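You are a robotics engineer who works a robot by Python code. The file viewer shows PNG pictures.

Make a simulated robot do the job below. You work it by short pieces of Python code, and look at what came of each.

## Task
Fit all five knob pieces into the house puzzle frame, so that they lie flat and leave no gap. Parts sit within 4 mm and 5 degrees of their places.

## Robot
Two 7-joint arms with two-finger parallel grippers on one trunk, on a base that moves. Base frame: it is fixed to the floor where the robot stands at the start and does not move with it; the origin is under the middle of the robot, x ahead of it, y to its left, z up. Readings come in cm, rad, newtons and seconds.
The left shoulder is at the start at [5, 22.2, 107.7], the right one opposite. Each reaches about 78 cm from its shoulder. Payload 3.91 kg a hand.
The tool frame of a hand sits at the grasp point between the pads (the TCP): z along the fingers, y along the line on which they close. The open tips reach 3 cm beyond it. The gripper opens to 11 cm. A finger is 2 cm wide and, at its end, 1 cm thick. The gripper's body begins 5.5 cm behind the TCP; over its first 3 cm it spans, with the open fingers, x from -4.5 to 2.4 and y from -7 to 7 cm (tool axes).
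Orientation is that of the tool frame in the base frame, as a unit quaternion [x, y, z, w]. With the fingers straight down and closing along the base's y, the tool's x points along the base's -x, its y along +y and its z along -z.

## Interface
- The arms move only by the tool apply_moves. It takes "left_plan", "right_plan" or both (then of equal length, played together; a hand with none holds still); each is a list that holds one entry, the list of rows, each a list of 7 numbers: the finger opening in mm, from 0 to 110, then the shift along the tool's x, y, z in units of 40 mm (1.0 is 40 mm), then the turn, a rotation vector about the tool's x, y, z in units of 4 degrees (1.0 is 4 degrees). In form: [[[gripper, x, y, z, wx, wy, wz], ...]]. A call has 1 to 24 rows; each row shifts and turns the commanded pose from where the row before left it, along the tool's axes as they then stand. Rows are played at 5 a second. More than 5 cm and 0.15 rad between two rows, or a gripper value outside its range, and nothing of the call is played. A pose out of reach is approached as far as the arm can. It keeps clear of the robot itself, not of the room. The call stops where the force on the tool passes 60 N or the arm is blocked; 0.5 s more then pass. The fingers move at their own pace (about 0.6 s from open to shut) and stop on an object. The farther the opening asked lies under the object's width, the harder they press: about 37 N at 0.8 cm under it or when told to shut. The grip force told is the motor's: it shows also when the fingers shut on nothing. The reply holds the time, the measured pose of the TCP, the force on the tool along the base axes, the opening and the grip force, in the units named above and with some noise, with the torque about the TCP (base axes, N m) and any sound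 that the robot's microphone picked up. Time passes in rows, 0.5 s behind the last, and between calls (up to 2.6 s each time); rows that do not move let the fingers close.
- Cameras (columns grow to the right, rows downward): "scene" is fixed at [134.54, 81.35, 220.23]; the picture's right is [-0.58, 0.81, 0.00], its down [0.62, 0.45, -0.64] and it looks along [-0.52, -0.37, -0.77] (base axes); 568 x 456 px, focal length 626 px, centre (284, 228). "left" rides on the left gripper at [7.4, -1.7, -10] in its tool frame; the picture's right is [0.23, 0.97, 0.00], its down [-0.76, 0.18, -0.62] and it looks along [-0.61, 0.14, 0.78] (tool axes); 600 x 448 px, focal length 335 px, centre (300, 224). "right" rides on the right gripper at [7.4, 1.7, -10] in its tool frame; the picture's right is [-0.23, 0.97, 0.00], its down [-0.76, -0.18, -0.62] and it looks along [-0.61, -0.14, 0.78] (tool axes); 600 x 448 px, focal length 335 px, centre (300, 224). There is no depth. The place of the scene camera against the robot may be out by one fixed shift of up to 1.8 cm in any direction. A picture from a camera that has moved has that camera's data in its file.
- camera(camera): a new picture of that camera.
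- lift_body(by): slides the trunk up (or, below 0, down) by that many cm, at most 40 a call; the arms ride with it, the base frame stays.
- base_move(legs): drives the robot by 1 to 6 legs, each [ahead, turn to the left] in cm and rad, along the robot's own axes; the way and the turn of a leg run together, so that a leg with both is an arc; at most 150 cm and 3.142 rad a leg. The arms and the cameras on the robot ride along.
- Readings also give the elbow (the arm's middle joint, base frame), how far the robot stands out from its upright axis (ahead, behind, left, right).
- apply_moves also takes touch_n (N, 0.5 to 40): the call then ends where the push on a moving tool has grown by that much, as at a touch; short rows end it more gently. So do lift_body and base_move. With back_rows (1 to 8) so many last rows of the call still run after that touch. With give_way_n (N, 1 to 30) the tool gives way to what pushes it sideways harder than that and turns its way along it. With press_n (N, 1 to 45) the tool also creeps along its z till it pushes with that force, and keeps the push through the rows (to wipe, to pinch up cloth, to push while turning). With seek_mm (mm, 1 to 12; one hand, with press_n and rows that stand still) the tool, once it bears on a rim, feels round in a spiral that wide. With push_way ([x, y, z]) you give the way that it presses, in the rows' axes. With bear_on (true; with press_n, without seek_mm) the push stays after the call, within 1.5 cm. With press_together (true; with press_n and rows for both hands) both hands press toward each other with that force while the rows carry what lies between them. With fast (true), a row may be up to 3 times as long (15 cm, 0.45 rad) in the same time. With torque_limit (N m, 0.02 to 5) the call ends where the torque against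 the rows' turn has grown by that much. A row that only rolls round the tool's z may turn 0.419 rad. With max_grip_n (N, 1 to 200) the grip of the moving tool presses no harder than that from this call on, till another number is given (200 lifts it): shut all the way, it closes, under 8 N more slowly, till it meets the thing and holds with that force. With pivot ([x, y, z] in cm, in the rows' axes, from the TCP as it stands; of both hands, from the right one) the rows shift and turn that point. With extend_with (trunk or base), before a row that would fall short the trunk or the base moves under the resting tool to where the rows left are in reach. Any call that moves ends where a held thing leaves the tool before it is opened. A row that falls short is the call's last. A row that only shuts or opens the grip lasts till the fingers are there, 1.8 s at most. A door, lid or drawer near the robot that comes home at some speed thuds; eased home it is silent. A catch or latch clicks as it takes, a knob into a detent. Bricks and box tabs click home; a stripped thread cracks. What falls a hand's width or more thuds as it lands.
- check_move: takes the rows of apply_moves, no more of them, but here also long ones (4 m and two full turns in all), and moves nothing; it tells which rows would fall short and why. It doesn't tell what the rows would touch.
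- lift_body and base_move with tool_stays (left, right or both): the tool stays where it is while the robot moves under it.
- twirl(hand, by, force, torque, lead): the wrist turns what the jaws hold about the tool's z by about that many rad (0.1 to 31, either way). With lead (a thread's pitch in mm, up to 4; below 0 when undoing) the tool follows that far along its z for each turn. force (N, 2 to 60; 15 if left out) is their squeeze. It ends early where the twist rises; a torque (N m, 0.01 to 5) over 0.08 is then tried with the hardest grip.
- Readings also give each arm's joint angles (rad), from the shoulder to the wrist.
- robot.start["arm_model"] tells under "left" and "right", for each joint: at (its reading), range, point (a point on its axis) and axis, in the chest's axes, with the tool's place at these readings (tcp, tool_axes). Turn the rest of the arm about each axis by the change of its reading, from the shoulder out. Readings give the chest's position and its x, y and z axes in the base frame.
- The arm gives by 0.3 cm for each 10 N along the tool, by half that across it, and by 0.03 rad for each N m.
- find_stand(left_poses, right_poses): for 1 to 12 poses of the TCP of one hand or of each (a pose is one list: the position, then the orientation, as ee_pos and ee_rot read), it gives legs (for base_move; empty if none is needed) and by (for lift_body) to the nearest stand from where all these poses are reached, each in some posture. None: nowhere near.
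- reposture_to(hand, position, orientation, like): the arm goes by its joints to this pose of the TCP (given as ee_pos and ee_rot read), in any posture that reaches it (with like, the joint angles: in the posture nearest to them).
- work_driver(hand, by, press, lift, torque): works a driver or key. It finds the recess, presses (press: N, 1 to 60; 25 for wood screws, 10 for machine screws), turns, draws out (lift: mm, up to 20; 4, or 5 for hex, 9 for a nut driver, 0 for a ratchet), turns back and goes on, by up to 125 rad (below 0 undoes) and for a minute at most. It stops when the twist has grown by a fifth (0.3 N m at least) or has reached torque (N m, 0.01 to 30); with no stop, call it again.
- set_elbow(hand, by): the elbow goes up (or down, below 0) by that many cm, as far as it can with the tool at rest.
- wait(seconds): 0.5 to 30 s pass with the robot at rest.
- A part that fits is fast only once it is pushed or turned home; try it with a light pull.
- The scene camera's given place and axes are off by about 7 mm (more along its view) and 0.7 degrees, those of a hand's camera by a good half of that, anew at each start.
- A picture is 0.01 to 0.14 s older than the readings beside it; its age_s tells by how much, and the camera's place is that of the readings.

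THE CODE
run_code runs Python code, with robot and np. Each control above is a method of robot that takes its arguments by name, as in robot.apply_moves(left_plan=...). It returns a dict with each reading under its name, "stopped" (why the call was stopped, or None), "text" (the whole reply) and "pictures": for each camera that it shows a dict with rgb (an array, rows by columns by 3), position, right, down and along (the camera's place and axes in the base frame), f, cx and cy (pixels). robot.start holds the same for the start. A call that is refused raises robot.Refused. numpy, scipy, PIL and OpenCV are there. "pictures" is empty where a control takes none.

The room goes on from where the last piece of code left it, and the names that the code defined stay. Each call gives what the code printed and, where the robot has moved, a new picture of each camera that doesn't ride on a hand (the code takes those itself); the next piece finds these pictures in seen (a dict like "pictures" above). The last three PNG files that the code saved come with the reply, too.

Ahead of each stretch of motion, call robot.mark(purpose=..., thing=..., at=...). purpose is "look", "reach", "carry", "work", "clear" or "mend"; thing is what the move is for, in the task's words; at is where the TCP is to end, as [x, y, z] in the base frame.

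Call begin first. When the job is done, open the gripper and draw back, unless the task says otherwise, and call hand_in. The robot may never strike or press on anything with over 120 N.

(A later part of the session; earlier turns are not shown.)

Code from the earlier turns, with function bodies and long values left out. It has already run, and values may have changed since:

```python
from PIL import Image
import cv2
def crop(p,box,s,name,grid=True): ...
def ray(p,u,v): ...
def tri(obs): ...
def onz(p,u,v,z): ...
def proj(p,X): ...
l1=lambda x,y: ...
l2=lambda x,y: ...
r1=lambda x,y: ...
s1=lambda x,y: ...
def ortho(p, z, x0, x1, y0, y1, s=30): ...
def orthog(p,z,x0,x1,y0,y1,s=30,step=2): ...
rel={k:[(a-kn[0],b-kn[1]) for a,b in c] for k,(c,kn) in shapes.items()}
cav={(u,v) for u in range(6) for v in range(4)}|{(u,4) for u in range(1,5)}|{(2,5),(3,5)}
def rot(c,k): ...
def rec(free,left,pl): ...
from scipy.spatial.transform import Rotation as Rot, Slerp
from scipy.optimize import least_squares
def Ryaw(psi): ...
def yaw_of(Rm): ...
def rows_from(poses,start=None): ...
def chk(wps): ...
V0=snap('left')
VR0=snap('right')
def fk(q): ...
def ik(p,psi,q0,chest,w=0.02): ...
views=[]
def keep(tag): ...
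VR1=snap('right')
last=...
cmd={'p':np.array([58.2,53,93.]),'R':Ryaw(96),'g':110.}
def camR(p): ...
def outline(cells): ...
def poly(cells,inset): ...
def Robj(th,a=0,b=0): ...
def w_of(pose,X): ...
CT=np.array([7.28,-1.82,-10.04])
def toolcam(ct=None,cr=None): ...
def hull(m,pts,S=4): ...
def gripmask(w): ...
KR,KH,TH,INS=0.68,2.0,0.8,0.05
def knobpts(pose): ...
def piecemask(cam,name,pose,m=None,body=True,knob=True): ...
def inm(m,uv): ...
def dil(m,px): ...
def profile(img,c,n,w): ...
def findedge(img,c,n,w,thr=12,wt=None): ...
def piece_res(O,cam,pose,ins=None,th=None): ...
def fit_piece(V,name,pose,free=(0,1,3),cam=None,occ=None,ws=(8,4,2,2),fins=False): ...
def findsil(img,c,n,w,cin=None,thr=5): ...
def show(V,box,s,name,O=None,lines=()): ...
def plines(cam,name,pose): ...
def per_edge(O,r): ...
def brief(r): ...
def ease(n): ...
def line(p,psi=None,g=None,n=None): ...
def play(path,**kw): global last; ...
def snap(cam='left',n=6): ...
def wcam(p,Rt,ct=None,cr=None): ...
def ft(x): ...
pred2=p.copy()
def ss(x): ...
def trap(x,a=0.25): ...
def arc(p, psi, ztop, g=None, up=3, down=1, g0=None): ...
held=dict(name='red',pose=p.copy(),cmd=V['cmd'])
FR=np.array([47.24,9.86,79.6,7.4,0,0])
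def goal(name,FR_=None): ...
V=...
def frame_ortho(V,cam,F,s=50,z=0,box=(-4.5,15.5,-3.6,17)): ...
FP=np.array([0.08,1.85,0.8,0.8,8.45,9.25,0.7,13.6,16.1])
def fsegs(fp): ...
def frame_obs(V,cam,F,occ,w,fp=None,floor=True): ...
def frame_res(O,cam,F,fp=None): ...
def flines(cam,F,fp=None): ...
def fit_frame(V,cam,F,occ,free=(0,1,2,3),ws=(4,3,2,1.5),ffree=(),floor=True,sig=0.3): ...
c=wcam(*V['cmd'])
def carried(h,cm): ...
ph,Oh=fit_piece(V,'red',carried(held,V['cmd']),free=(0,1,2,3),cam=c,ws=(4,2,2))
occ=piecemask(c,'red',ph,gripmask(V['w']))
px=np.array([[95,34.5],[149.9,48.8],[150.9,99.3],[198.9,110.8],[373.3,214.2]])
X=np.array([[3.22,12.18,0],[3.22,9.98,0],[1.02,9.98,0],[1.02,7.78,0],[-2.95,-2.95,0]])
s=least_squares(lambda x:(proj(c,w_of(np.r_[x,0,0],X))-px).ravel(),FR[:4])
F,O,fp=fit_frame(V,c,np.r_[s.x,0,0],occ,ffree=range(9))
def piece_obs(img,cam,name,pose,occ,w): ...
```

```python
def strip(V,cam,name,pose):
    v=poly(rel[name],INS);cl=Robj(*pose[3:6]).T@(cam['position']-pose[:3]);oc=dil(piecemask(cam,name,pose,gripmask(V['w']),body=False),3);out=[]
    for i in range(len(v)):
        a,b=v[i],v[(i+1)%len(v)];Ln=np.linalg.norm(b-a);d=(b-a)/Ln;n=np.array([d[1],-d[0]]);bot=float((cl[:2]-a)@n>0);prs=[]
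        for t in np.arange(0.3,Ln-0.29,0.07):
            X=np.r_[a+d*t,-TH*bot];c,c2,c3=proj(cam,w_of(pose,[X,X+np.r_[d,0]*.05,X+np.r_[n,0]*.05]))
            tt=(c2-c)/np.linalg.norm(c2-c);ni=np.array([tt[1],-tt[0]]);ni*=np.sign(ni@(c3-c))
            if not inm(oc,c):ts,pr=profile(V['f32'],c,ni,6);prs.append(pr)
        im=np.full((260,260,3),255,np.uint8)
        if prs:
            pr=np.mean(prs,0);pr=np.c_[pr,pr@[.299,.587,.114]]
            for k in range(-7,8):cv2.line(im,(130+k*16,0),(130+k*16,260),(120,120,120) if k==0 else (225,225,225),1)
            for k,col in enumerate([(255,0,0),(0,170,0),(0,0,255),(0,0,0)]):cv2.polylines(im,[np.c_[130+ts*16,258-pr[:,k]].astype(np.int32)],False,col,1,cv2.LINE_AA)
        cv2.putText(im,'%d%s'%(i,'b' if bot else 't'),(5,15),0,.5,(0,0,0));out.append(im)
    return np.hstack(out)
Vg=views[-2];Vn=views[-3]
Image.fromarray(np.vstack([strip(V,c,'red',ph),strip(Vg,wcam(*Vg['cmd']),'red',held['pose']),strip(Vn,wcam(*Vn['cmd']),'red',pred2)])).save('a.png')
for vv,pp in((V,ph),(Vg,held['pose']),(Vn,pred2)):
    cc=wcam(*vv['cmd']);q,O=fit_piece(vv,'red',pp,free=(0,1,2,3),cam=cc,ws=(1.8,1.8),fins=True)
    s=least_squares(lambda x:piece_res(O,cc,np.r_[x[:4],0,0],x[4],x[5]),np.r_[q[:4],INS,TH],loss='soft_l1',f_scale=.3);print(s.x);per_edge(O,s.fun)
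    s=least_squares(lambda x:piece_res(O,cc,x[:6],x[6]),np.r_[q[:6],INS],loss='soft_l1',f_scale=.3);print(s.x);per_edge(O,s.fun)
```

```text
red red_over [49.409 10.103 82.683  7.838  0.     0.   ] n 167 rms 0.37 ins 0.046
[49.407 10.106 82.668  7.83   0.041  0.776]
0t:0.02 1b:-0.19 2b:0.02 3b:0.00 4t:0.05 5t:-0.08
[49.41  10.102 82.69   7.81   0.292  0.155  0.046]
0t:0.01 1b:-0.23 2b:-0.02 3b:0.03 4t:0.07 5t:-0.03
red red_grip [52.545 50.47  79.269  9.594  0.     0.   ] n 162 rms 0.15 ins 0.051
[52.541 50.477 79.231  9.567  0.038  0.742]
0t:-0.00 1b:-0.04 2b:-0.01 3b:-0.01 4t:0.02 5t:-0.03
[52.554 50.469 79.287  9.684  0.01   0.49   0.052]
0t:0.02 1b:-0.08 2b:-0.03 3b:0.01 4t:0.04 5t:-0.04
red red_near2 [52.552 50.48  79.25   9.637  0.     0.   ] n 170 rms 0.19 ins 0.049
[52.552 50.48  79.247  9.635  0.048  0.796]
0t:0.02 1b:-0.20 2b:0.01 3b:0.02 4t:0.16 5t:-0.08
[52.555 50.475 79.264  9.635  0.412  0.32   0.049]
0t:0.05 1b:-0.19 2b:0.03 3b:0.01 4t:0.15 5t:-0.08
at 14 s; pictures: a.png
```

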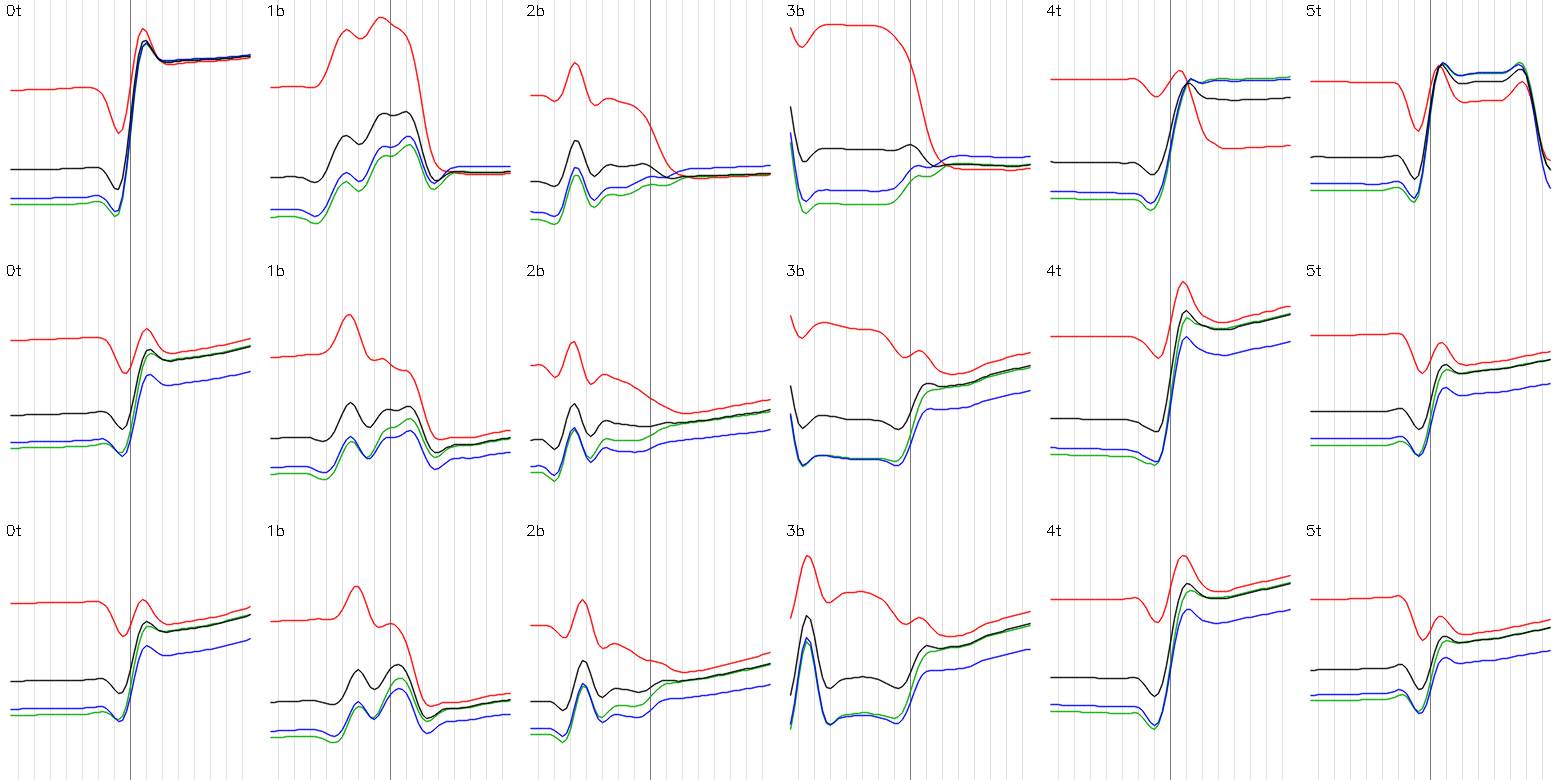

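```python
FP=np.array([0.04,1.62,0.78,0.82,8.5,9.29,0.9,13.69,15.9])
rocc=np.zeros((448*4,600*4),np.uint8);cv2.fillPoly(rocc,[np.array([[421,124],[448,118],[600,240],[600,300],[476,264],[421,170]])*4],1)
fv=[]
for vv,cc,oc,F0 in[(V0,V0,gripmask(11),FR),(views[0],views[0],gripmask(11),FR+[-.2,.3,0,0,0,0]),(VR0,VR0,rocc,FR),(VR1,VR1,rocc,FR),(V,c,occ,F)]:
    vv['close']=vv is V
    F_,O_,_=fit_frame(vv,cc,F0,oc,ws=(4,3,2,1.5,1.5) if vv is not V else (2,1.5));fv.append([vv,cc,oc,F_,O_])
def bundle(fv):
    def f(x):
        r=[(x[:9]-FP)/2]
        for i,(vv,cc,oc,F_,O_) in enumerate(fv):
            q=x[9+6*i:15+6*i];r+=[frame_res(O_,cc,q,x[:9])*(1 if vv.get('close',True) else .5),q[4:]*1.0]
        return np.concatenate(r)
    s=least_squares(f,np.r_[FP,np.concatenate([a[3] for a in fv])],loss='soft_l1',f_scale=.3);print(s.x[:9])
    for i,a in enumerate(fv):
        q=s.x[9+6*i:15+6*i];print(a[0].get('tag'),q);per_edge(a[4],frame_res(a[4],a[1],q,s.x[:9]))
    return s.x[:9]
FP=bundle(fv)
F,O,_=fit_frame(V,c,F,occ,ws=(2,1.5))
ph,Oh=fit_piece(V,'red',ph,free=(0,1,2,3),cam=c,ws=(1.8,1.8));print(goal('red',F)-ph)
```

```text
frame start [47.023 10.235 80.107  6.428  0.     0.   ] n 370 rms 0.14 
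frame afterdrive [47.005 10.498 79.989  6.481  0.     0.   ] n 507 rms 0.16 
frame None [46.762  9.9   80.27   7.264  0.     0.   ] n 523 rms 0.45 
frame None [46.724  9.852 80.193  7.295  0.     0.   ] n 531 rms 0.42 
frame red_over [46.974 10.425 79.96   6.615  0.     0.   ] n 216 rms 0.19 
[-0.01   1.587  0.694  0.824  8.486  9.288  0.899 13.681 15.897]
start [46.903 10.3   80.254  6.425 -0.013 -0.021]
0t:0.14 1t:0.06 8t:0.26 9t:0.10 10t:0.12 11t:0.07 13b:-0.19 24t:0.02 25t:0.02 26t:0.10 27t:0.08 28t:0.02 29t:0.06 30t:-0.01
afterdrive [46.919 10.559 80.114  6.508  0.012 -0.243]
0t:0.16 1t:0.19 2t:0.05 3t:0.21 11t:0.12 13b:-0.28 25t:0.02 26t:0.26 27t:-0.14 28t:0.04 29t:0.11 30t:-0.03 31t:0.08 32t:0.62 33t:-0.07
None [46.666  9.904 80.393  7.093 -0.409  0.058]
0t:-0.30 1t:-0.45 2t:-0.33 3t:-0.25 4t:-0.37 5t:-0.33 6t:-0.35 7t:-0.66 8t:-0.26 9t:-0.74 10t:-0.24 24t:-0.18 25t:-0.19 28t:-0.02 29t:-0.16 30t:-0.28 31t:-0.18 32t:-0.05 33t:-0.14 34t:-0.16
None [46.64   9.84  80.374  7.215 -0.35   0.278]
0t:-0.34 1t:-0.47 2t:-0.21 3t:-0.29 4t:-0.29 5t:-0.04 6t:-0.33 7t:-0.83 8t:-0.21 10t:-0.11 24t:-0.18 25t:-0.12 28t:0.02 29t:-0.18 30t:-0.33 31t:-0.26 32t:-0.08 33t:-0.05 34t:-0.16
red_over [46.988 10.435 80.036  6.647 -0.344  0.316]
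0t:0.74 6t:0.33 7t:0.23 8t:0.28 9t:-0.07 12b:0.20 19b:0.10 20b:-0.05 21b:-0.01 24t:0.07 25t:0.04 26t:-0.09 27t:0.02 28t:0.02 29t:0.07
frame red_over [46.967 10.426 80.008  6.579  0.     0.   ] n 217 rms 0.29 
red red_over [49.413 10.094 82.698  7.865  0.     0.   ] n 167 rms 0.17 
[-0.26   0.585 -2.691 -1.286  0.     0.   ]
at 14 s; pictures: none, as the robot has not moved
```

```python
FP=np.array([0.03,1.6,0.78,0.8,8.5,9.3,0.9,13.7,15.9])
F,O,fp=fit_frame(V,c,F,occ,ws=(2,1.5),ffree=(0,2,3,6));per_edge(O,frame_res(O,c,F,fp));FP=fp
fit_frame(V,c,F,occ,ws=(1.5,),free=range(6))
FR=F.copy();placed={}
held=dict(name='red',pose=ph.copy(),cmd=V['cmd'])
def inframe(name,pose,F):
    g=goal(name,F);d=Robj(*F[3:6]).T@(pose[:3]-g[:3]);return np.r_[d,(pose[3]-g[3]+180)%360-180]
def target(name,ph,F,dz,off=(0,0)):
    g=goal(name,F);gp=g[:3]+Robj(*F[3:6])@np.r_[off,dz];da=(g[3]-ph[3]+180)%360-180
    return gp+Rot.from_euler('z',da,degrees=True).apply(cmd['p']-ph[:3]),cmd['psi']+da
def placed_pose(n,F):
    g=goal(n,F);d=placed[n];g[:3]+=Robj(*F[3:6])@d[:3];g[3]+=d[3];return g
def measure(tag,ws=(6,4,2,1.5),pic=True):
    global V,c,ph,F,FR,held,occ,Oh,Of
    V=keep(tag);c=wcam(*V['cmd']);n=held['name']
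    oc0=gripmask(V['w'])
    for k in placed:piecemask(c,k,placed_pose(k,FR),oc0,body=False)
    ph,Oh=fit_piece(V,n,carried(held,V['cmd']),free=(0,1,2,3),cam=c,occ=oc0,ws=(3,1.8,1.5));per_edge(Oh,piece_res(Oh,c,ph))
    occ=piecemask(c,n,ph,oc0.copy())
    for k in placed:piecemask(c,k,placed_pose(k,FR),occ)
    F,Of,_=fit_frame(V,c,FR,occ,ws=ws);per_edge(Of,frame_res(Of,c,F))
    FR=F.copy();held=dict(name=n,pose=ph.copy(),cmd=V['cmd']);V['F']=F.copy();V['Of']=Of;V['ph']=ph.copy();V['Oh']=Oh
    print('OFFSET u,v,z,deg',inframe(n,ph,F))
    if pic:show(V,(0,0,600,330),3,'a.png',np.r_[Oh,Of],flines(c,F)+plines(c,n,ph))
tp,ta=target('red',ph,F,1.05,(0.04,0));print(tp,ta)
robot.mark(purpose='carry',thing='red knob piece',at=tp.tolist())
play(line(tp,ta,n=4));measure('red_low')
```

```text
frame red_over [46.967 10.42  79.98   6.613  0.     0.   ] n 215 rms 0.10 [ 0.029  1.6    0.755  0.816  8.5    9.3    0.901 13.7   15.9  ]
0t:0.05 6t:0.01 7t:-0.25 8t:-0.00 9t:-0.47 12b:0.03 19b:-0.02 20b:-0.00 21b:0.05 24t:-0.02 25t:0.01 26t:-0.11 27t:0.08 28t:-0.03 29t:0.01
frame red_over [46.965 10.419 79.978  6.606  0.047 -0.027] n 215 rms 0.10 
[49.167 10.683 84.331] 96.27116806305634
t 15.6 stop None pos [49.17, 10.66, 84.28] yaw 96.65 zax [ 0.  0. -1.] F [0.5, -0.1, 0.3] M [0.01, -0.02, 0.02] w 1.18 28.7 cmd [49.167 10.683 84.331] 96.27116806305634
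red red_low [49.154 10.636 81.028  6.638  0.     0.   ] n 167 rms 0.20 
0t:-0.04 1b:-0.10 2b:-0.15 3b:-0.01 4t:0.33 5t:-0.12
frame red_low [46.898 10.37  80.     6.207  0.     0.   ] n 204 rms 0.13 
0t:0.03 6t:0.13 7t:-0.24 8t:0.06 9t:-0.26 12b:0.02 18b:-0.29 19b:-0.06 20b:-0.27 21b:0.06 24t:-0.06 25t:-0.00 26t:0.12 27t:0.39 28t:-0.05 29t:-0.01
OFFSET u,v,z,deg [-0.021  0.072  1.028  0.431]
at 16 s; pictures: scene, a.png
```

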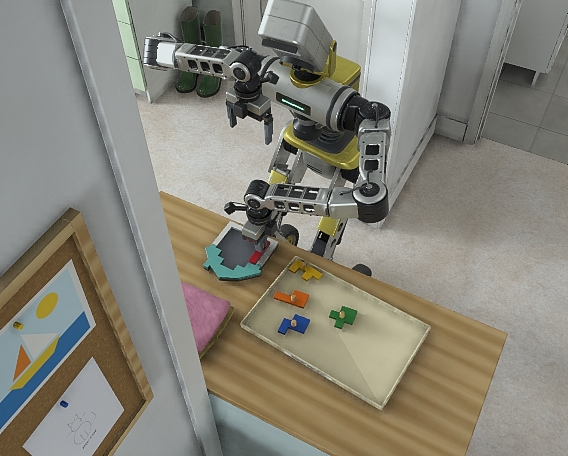

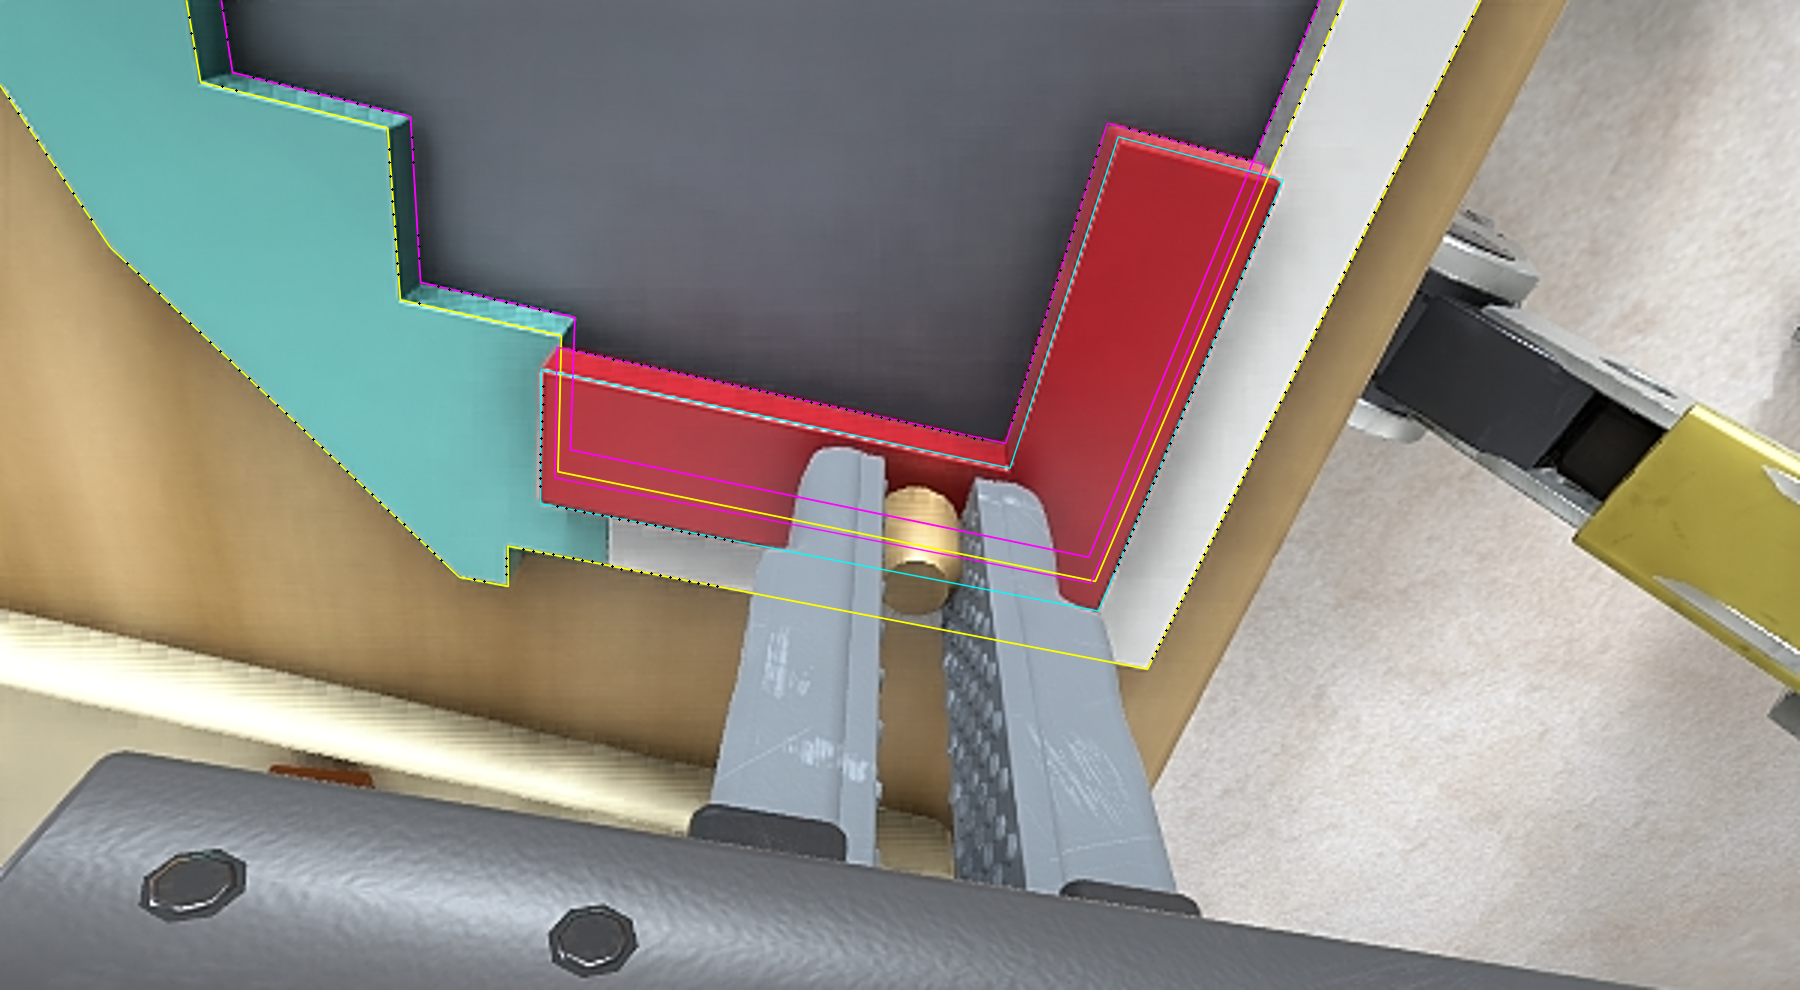

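```python
views.pop();measure('red_low',ws=(3,2,1.5),pic=False);print(V['position'],V['age_s'])
```

```text
red red_low [49.154 10.636 81.028  6.637  0.     0.   ] n 167 rms 0.20 
0t:-0.04 1b:-0.10 2b:-0.15 3b:-0.01 4t:0.33 5t:-0.12
frame red_low [46.898 10.37  80.     6.208  0.     0.   ] n 205 rms 0.13 
0t:0.03 6t:0.13 7t:-0.24 8t:0.06 9t:-0.26 12b:0.01 18b:-0.28 19b:-0.06 20b:-0.20 21b:0.06 24t:-0.06 25t:-0.00 26t:0.12 27t:0.39 28t:-0.05 29t:-0.01
OFFSET u,v,z,deg [-0.021  0.072  1.028  0.429]
[51.72  3.42 94.26] 0.088
at 16 s; pictures: none, as the robot has not moved
```

```python
def insert(off=(0,0),dz=0.0,touch=4):
    n=held['name'];d=inframe(n,ph,F)
    t1,ta=target(n,ph,F,min(d[2],0.98),off);t2,_=target(n,ph,F,dz,off)
    robot.mark(purpose='carry',thing=n+' knob piece',at=t2.tolist())
    path=[(t1,ta,cmd['g'])]+[(t1+(t2-t1)*s,ta,cmd['g']) for s in (0.1,0.3,0.55,0.8,1.0)]
    play(path,touch_n=touch)
insert((0.03,0))
if not last['stopped']: measure('red_in')
```

```text
t 17.0 stop None pos [49.16, 10.56, 83.38] yaw 96.08 zax [ 0.  0. -1.] F [0.5, -0.2, 0.1] M [0.01, -0.01, -0.01] w 1.18 29.3 cmd [49.101 10.625 83.303] 95.84198056227484
red red_in [49.117 10.548 80.116  6.11   0.     0.   ] n 167 rms 0.45 
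0t:-0.21 1b:0.37 2b:-0.25 3b:-0.33 4t:0.95 5t:-0.74
frame red_in [46.908 10.389 79.9    6.282  0.     0.   ] n 202 rms 0.12 
0t:0.02 6t:0.06 7t:-0.17 8t:0.01 9t:-0.17 12b:0.08 18b:-0.60 19b:-0.08 20b:-0.20 21b:0.08 24t:-0.06 25t:0.01 26t:0.07 27t:0.27 28t:-0.06 29t:-0.01
OFFSET u,v,z,deg [ 0.084  0.013  0.216 -0.172]
at 17 s; pictures: scene, a.png
```

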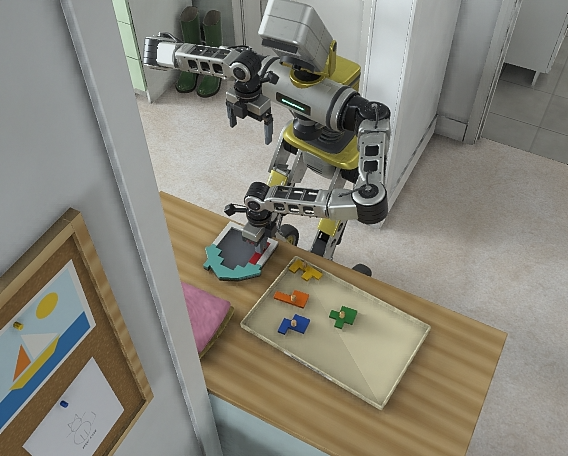

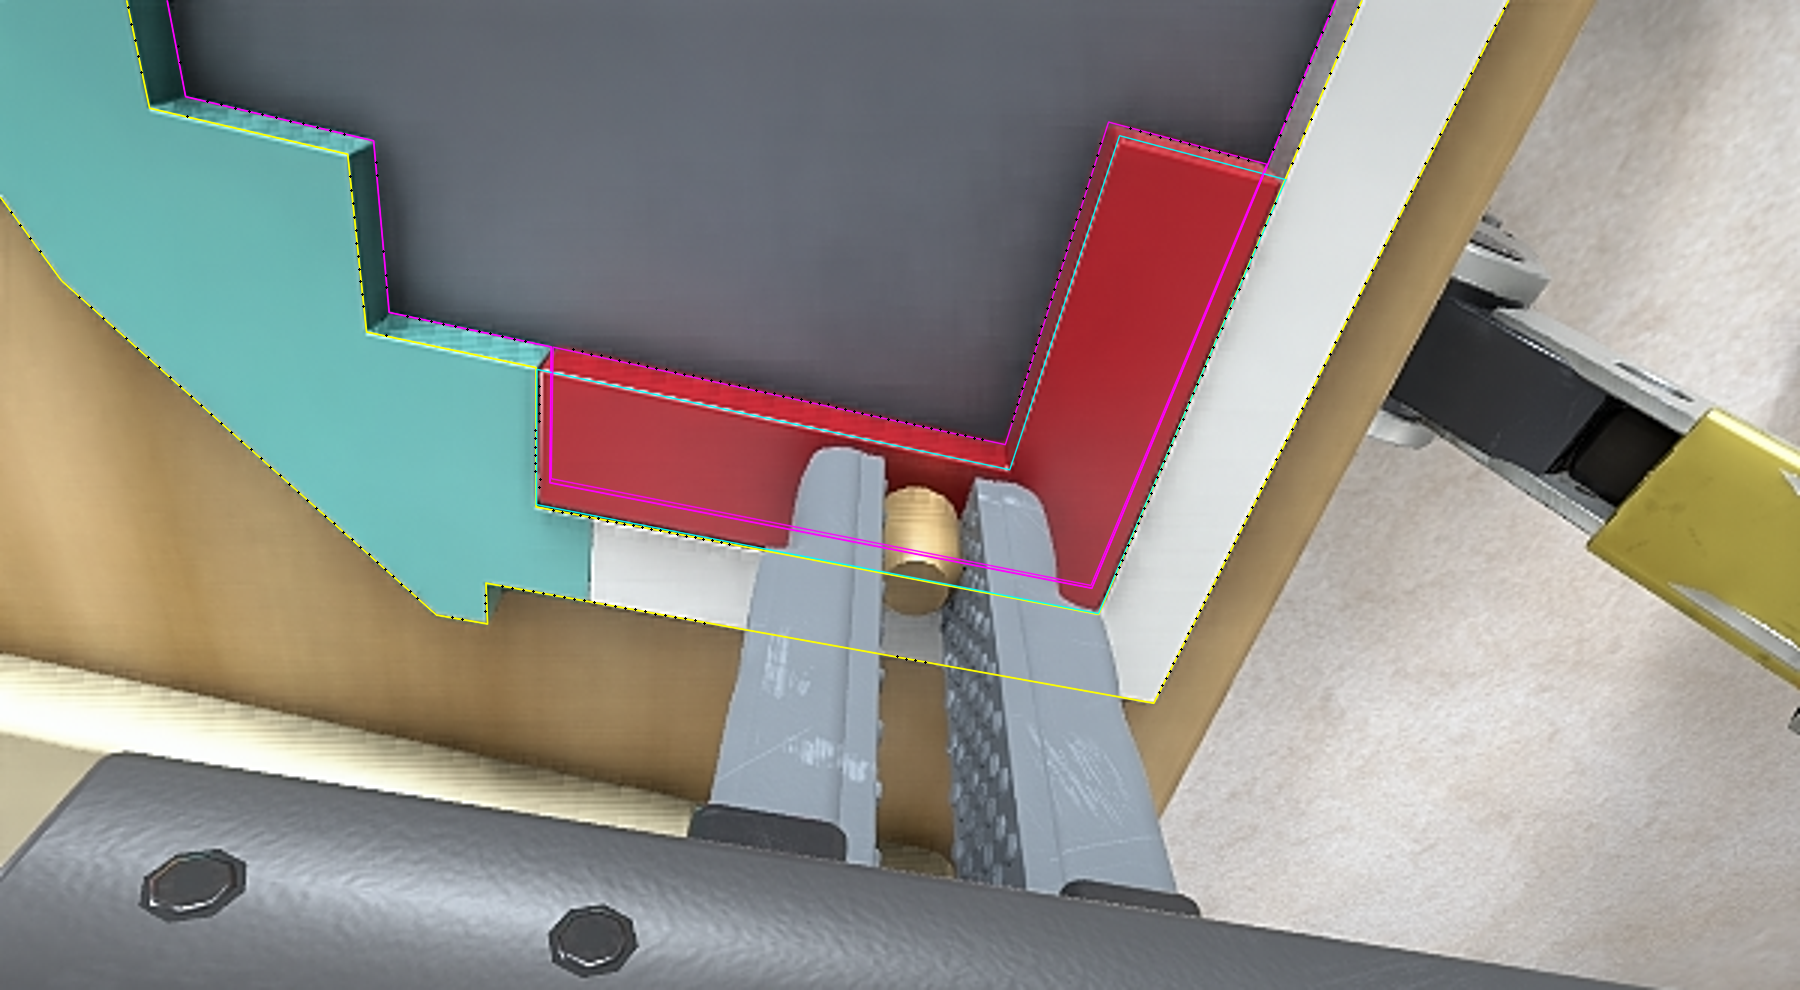

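```python
hl=dict(name='red',pose=views[-2]['ph'].copy(),cmd=views[-2]['cmd'])
def measure_in(tag,pic=True):
    # the piece lies against other edges now: keep its pose in the hand, fit only the frame
    global V,c,ph,F,FR,occ,Of
    V=keep(tag);c=wcam(*V['cmd']);n=held['name'];ph=carried(held,V['cmd']);occ=piecemask(c,n,ph,gripmask(V['w']))
    for k in placed:piecemask(c,k,placed_pose(k,FR),occ)
    F,Of,_=fit_frame(V,c,FR,occ,ws=(6,4,2,1.5));FR=F.copy();V['F']=F.copy();print('OFFSET u,v,z,deg',inframe(n,ph,F))
    if pic:show(V,(0,0,600,330),3,'a.png',Of,plines(c,n,ph)[:1])
held=hl;ph=carried(held,V['cmd']);print(inframe('red',ph,F))
t1,ta=target('red',ph,F,0.08,(-0.04,-0.02));t2,_=target('red',ph,F,-0.06,(-0.04,-0.02))
robot.mark(purpose='carry',thing='red knob piece',at=t2.tolist())
play([(t1,cmd['psi'],3),(t2,cmd['psi'],3)],touch_n=4)
measure_in('red_seat')
```

```text
[ 0.051 -0.013  0.1   -0.074]
t 17.6 stop None pos [49.11, 10.6, 83.34] yaw 96.00 zax [ 0.001 -0.001 -1.   ] F [1.1, -0.4, 2.2] M [-0.04, 0.02, -0.02] w 1.18 28.7 cmd [49.084 10.714 83.143] 95.84198056227484
frame red_seat [46.922 10.44  79.797  6.317  0.     0.   ] n 198 rms 0.15 
OFFSET u,v,z,deg [ 0.01  -0.039  0.043 -0.109]
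at 18 s; pictures: scene, a.png
```

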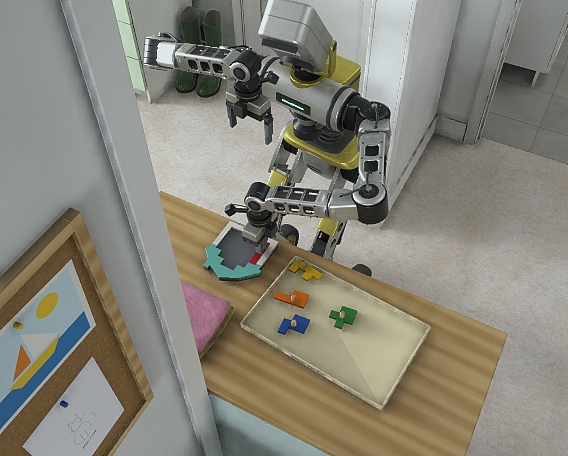

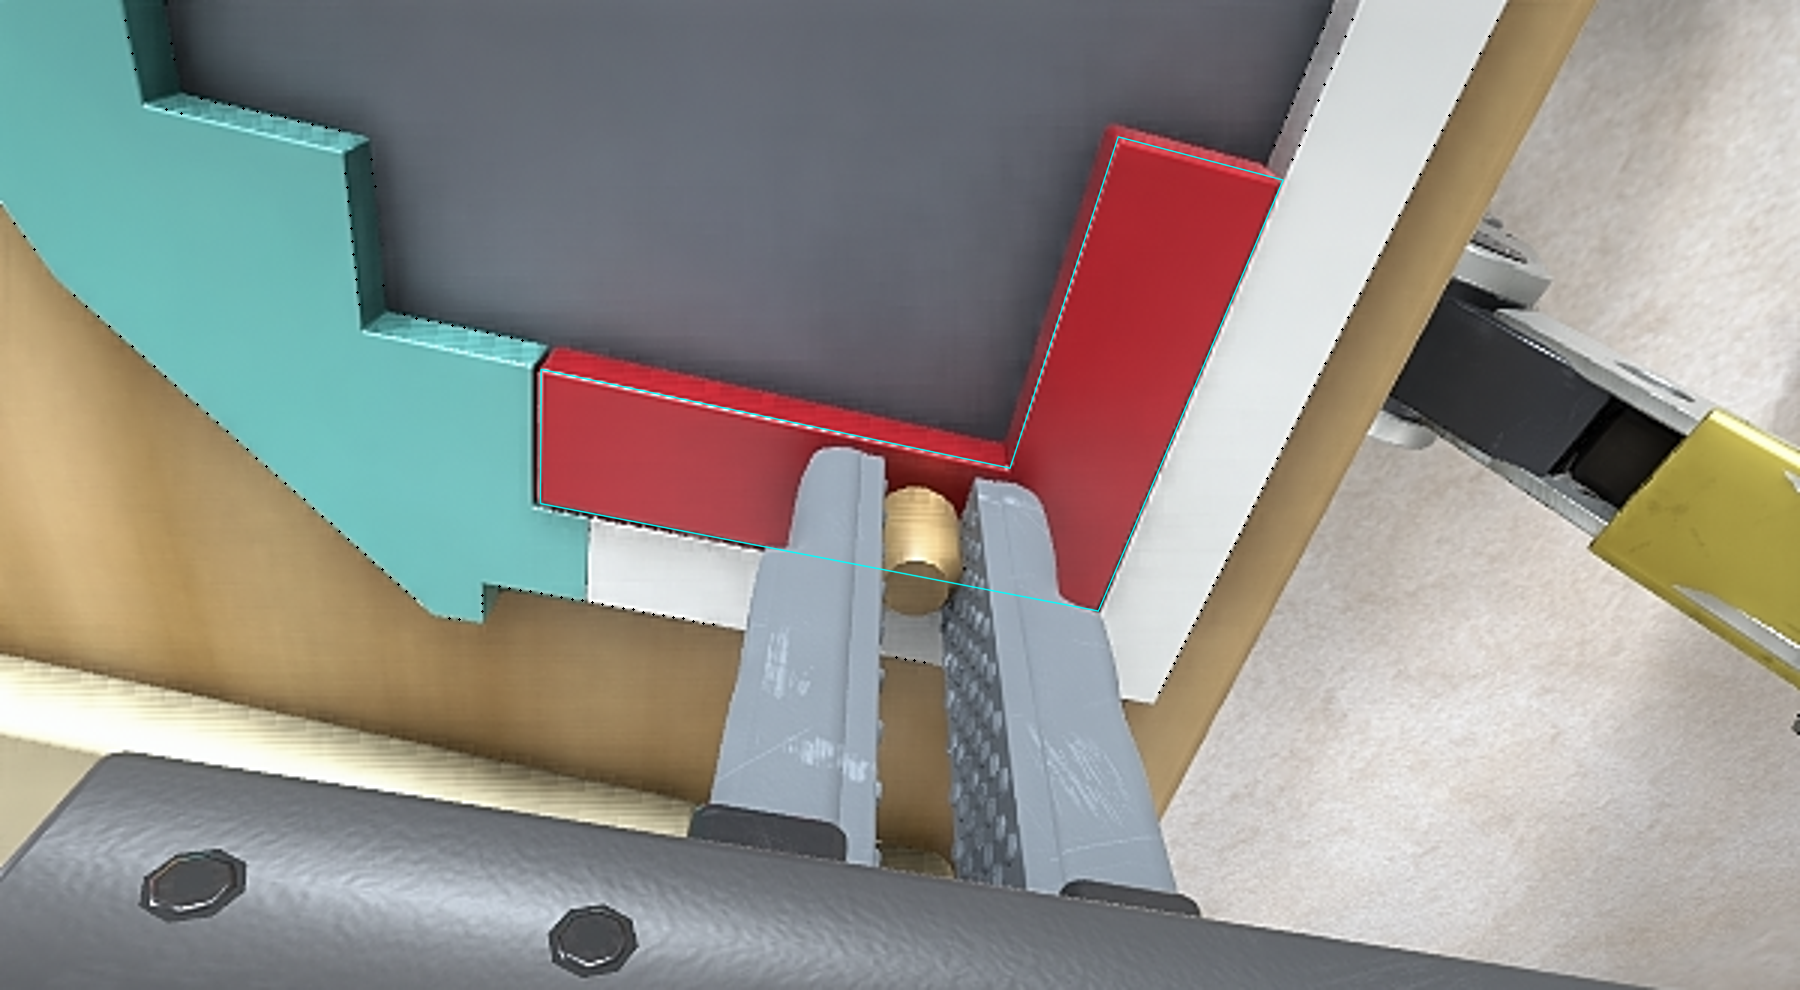

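```python
placed['red']=inframe('red',ph,F)
tray={'yellow':np.array([46.8,23.8,79.25,0.5,0,0]),'green':np.array([54.3,41.1,79.25,13.8,0,0]),'blue':np.array([63.75,32.2,79.25,11.8,0,0]),'orange':np.array([57.5,27.75,79.25,13.2,0,0])}
def release(g=26):
    robot.mark(purpose='clear',thing=held['name']+' knob piece',at=cmd['p'].tolist())
    play([(cmd['p'].copy(),cmd['psi'],g)])
def look_piece(n,tag,ws=(12,8,4,2,1.8,1.5)):
    global V,c
    V=keep(tag);c=wcam(*V['cmd']);Image.fromarray(V['rgb']).save('a.png')
    p,O=fit_piece(V,n,tray[n],free=(0,1,3),cam=c,ws=ws[:3]);p,O=fit_piece(V,n,p,free=(0,1,2,3),cam=c,ws=ws[3:]);per_edge(O,piece_res(O,c,p))
    show(V,(0,0,600,330),3,'a.png',O,plines(c,n,p));return p
def goto_piece(n,k):
    t=tray[n];path=arc([t[0],t[1],85.3],t[3]+k,87.3,g=36,up=2)
    r=robot.check_move(left_plan=[rows_from([(p_,Ryaw(a),g_) for p_,a,g_ in path])]);print(len(path),r['text']);assert 'fall short' not in r['text']
    robot.mark(purpose='reach',thing=n+' knob piece',at=path[-1][0].tolist());play(path)
    return look_piece(n,n+'_near')
for q in arc([46.8,23.8,85.3],180.5,87.3,g=36,up=2)[:6]:print(q)
release();py=goto_piece('yellow',180)
```

```text
(array([49.084, 10.714, 83.752]), np.float64(95.84198056227484), 3)
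(array([49.084, 10.714, 85.221]), np.float64(95.84198056227484), 3)
(array([49.053, 10.892, 86.691]), np.float64(96.99379035054321), 36)
(array([48.96 , 11.426, 87.3  ]), np.float64(100.44921971534832), 36)
(array([48.804, 12.316, 87.3  ]), np.float64(106.20826865669017), 36)
(array([48.594, 13.518, 87.3  ]), np.float64(113.98298472750166), 36)
t 18.2 stop None pos [49.16, 10.61, 83.15] yaw 96.00 zax [ 0.  0. -1.] F [-0.7, 0.2, 1.8] M [0.01, 0.03, -0.06] w 2.54 0.3 cmd [49.084 10.714 83.143] 95.84198056227484
17 every row is in reach
t 21.9 stop None pos [46.82, 23.82, 85.34] yaw -179.20 zax [ 0.  0. -1.] F [0.2, -0.1, -0.3] M [-0.01, 0.02, 0.02] w 3.56 0.1 cmd [46.8 23.8 85.3] 180.5
yellow yellow_near [46.123 23.793 79.25  -1.283  0.     0.   ] n 138 rms 1.56 
yellow yellow_near [46.183 23.764 79.264 -1.357  0.     0.   ] n 139 rms 0.59 
0t:-0.54 1t:0.26 2b:-0.41 3b:-0.15 4b:0.84 5t:-0.64 6b:-0.42 7t:0.13 8b:-0.19 9t:-0.13
at 22 s; pictures: scene, a.png
```

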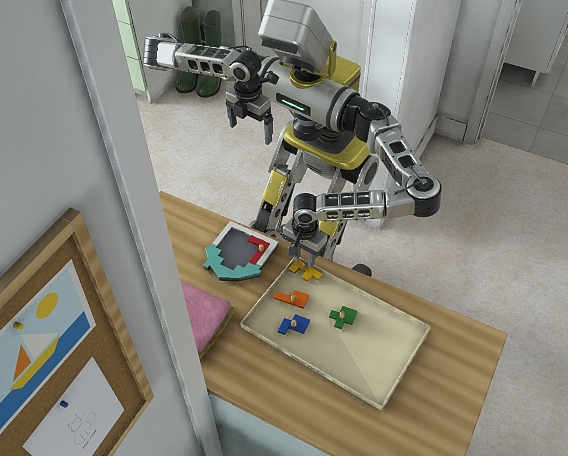

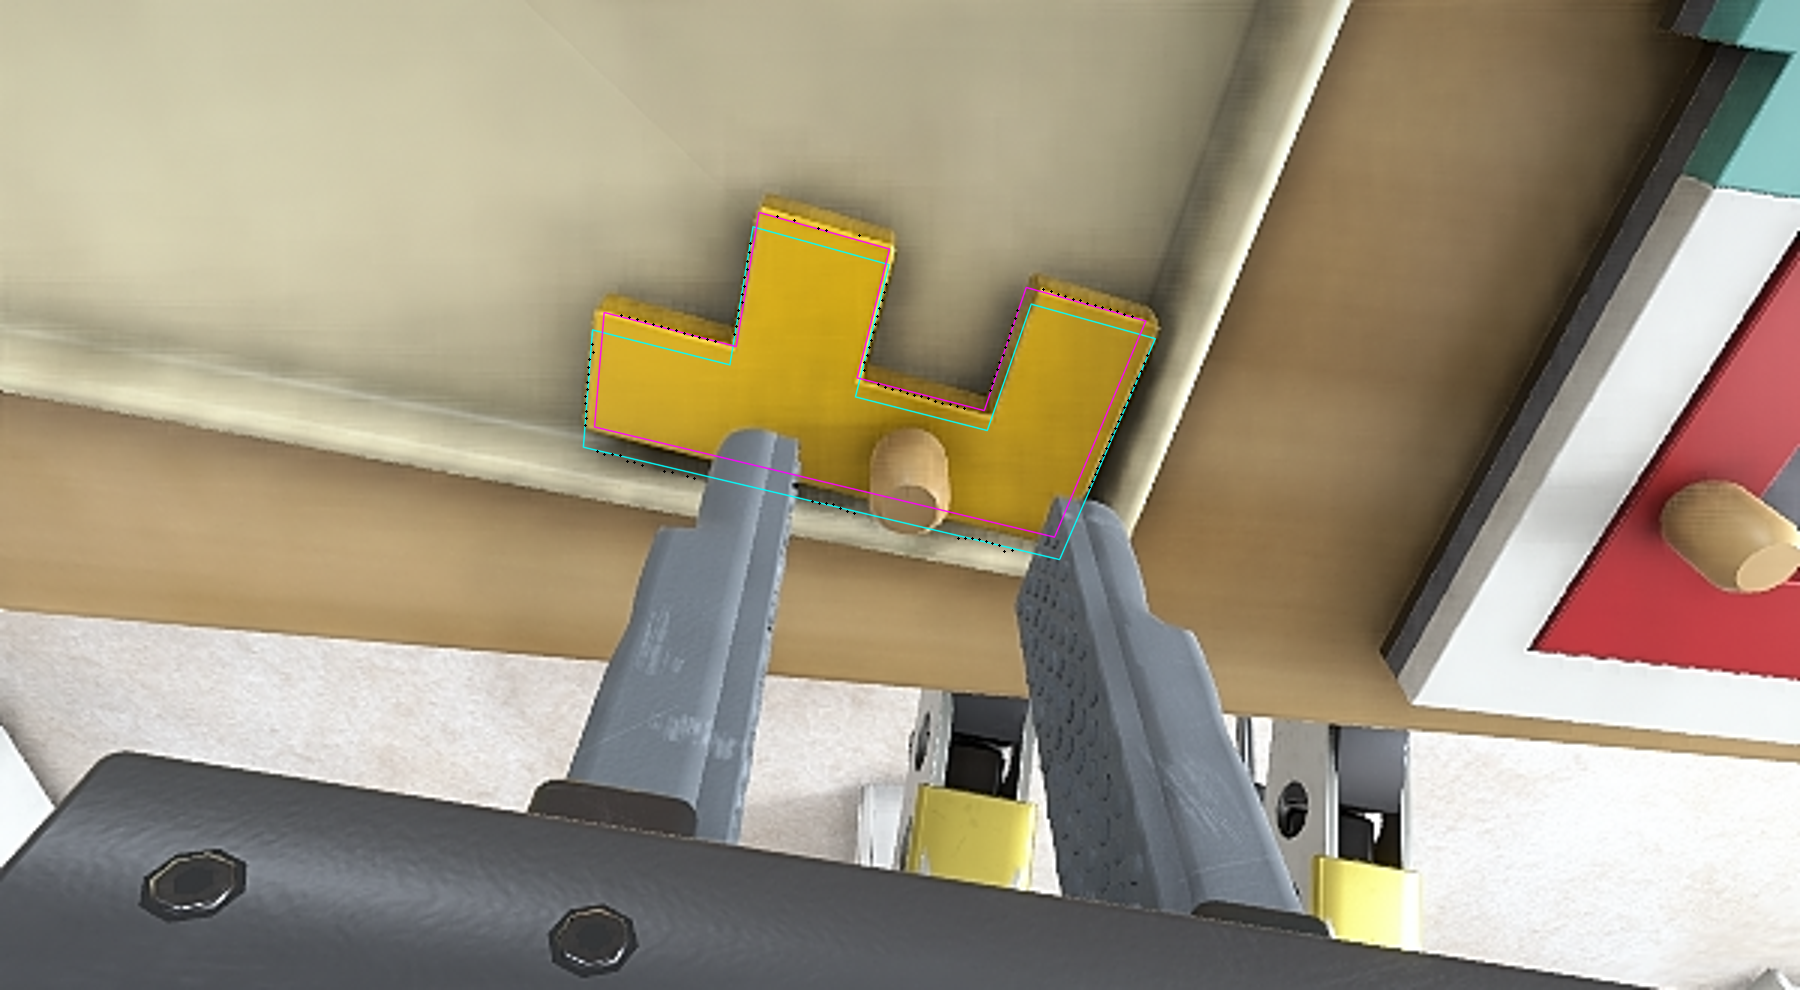

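```python
p0=py+[0.3,0,0,0,0,0]
p,O=fit_piece(V,'yellow',p0,free=(0,1,2,3),cam=c,ws=(3,2,1.8,1.5));per_edge(O,piece_res(O,c,p))
p6,O6=fit_piece(V,'yellow',p,free=range(6),cam=c,ws=(1.8,1.5));per_edge(O6,piece_res(O6,c,p6))
a=np.linspace(0,2*np.pi,30)
def klines(c,p): return [(proj(c,w_of(p,np.c_[r*np.cos(a),r*np.sin(a),z+0*a])),(0,0,255)) for r,z in((0.6,0),(0.45,2.0))]
show(V,(180,50,410,200),7,'a.png',O,plines(c,'yellow',p)+klines(c,p))
crop(views[0],(230,75,340,150),10,'b.png')
ca=wcam(views[0]['position']-Ryaw(0).apply(CT),Ryaw(0));Vo=[v for v in views if v['tag']=='red_over'][0]
Image.fromarray(np.hstack([orthog(dict(cc,rgb=vv['rgb']),79.25,42,54,17,30,40,1) for vv,cc in((V,c),(views[0],ca),(Vo,wcam(*Vo['cmd'])))])).save('c.png')
```

```text
yellow yellow_near [46.434 23.773 79.209 -2.146  0.     0.   ] n 154 rms 0.24 
0t:0.10 1t:-0.04 2b:-0.02 3b:-0.18 4b:0.07 5t:-0.39 6b:0.02 7t:-0.27 8b:0.11 9t:-0.04
yellow yellow_near [46.433 23.773 79.207 -2.154  0.056 -0.186] n 154 rms 0.25 
0t:0.09 1t:-0.03 2b:-0.02 3b:-0.17 4b:0.09 5t:-0.38 6b:0.01 7t:-0.28 8b:0.11 9t:-0.05
at 22 s; pictures: a.png, b.png, c.png
```

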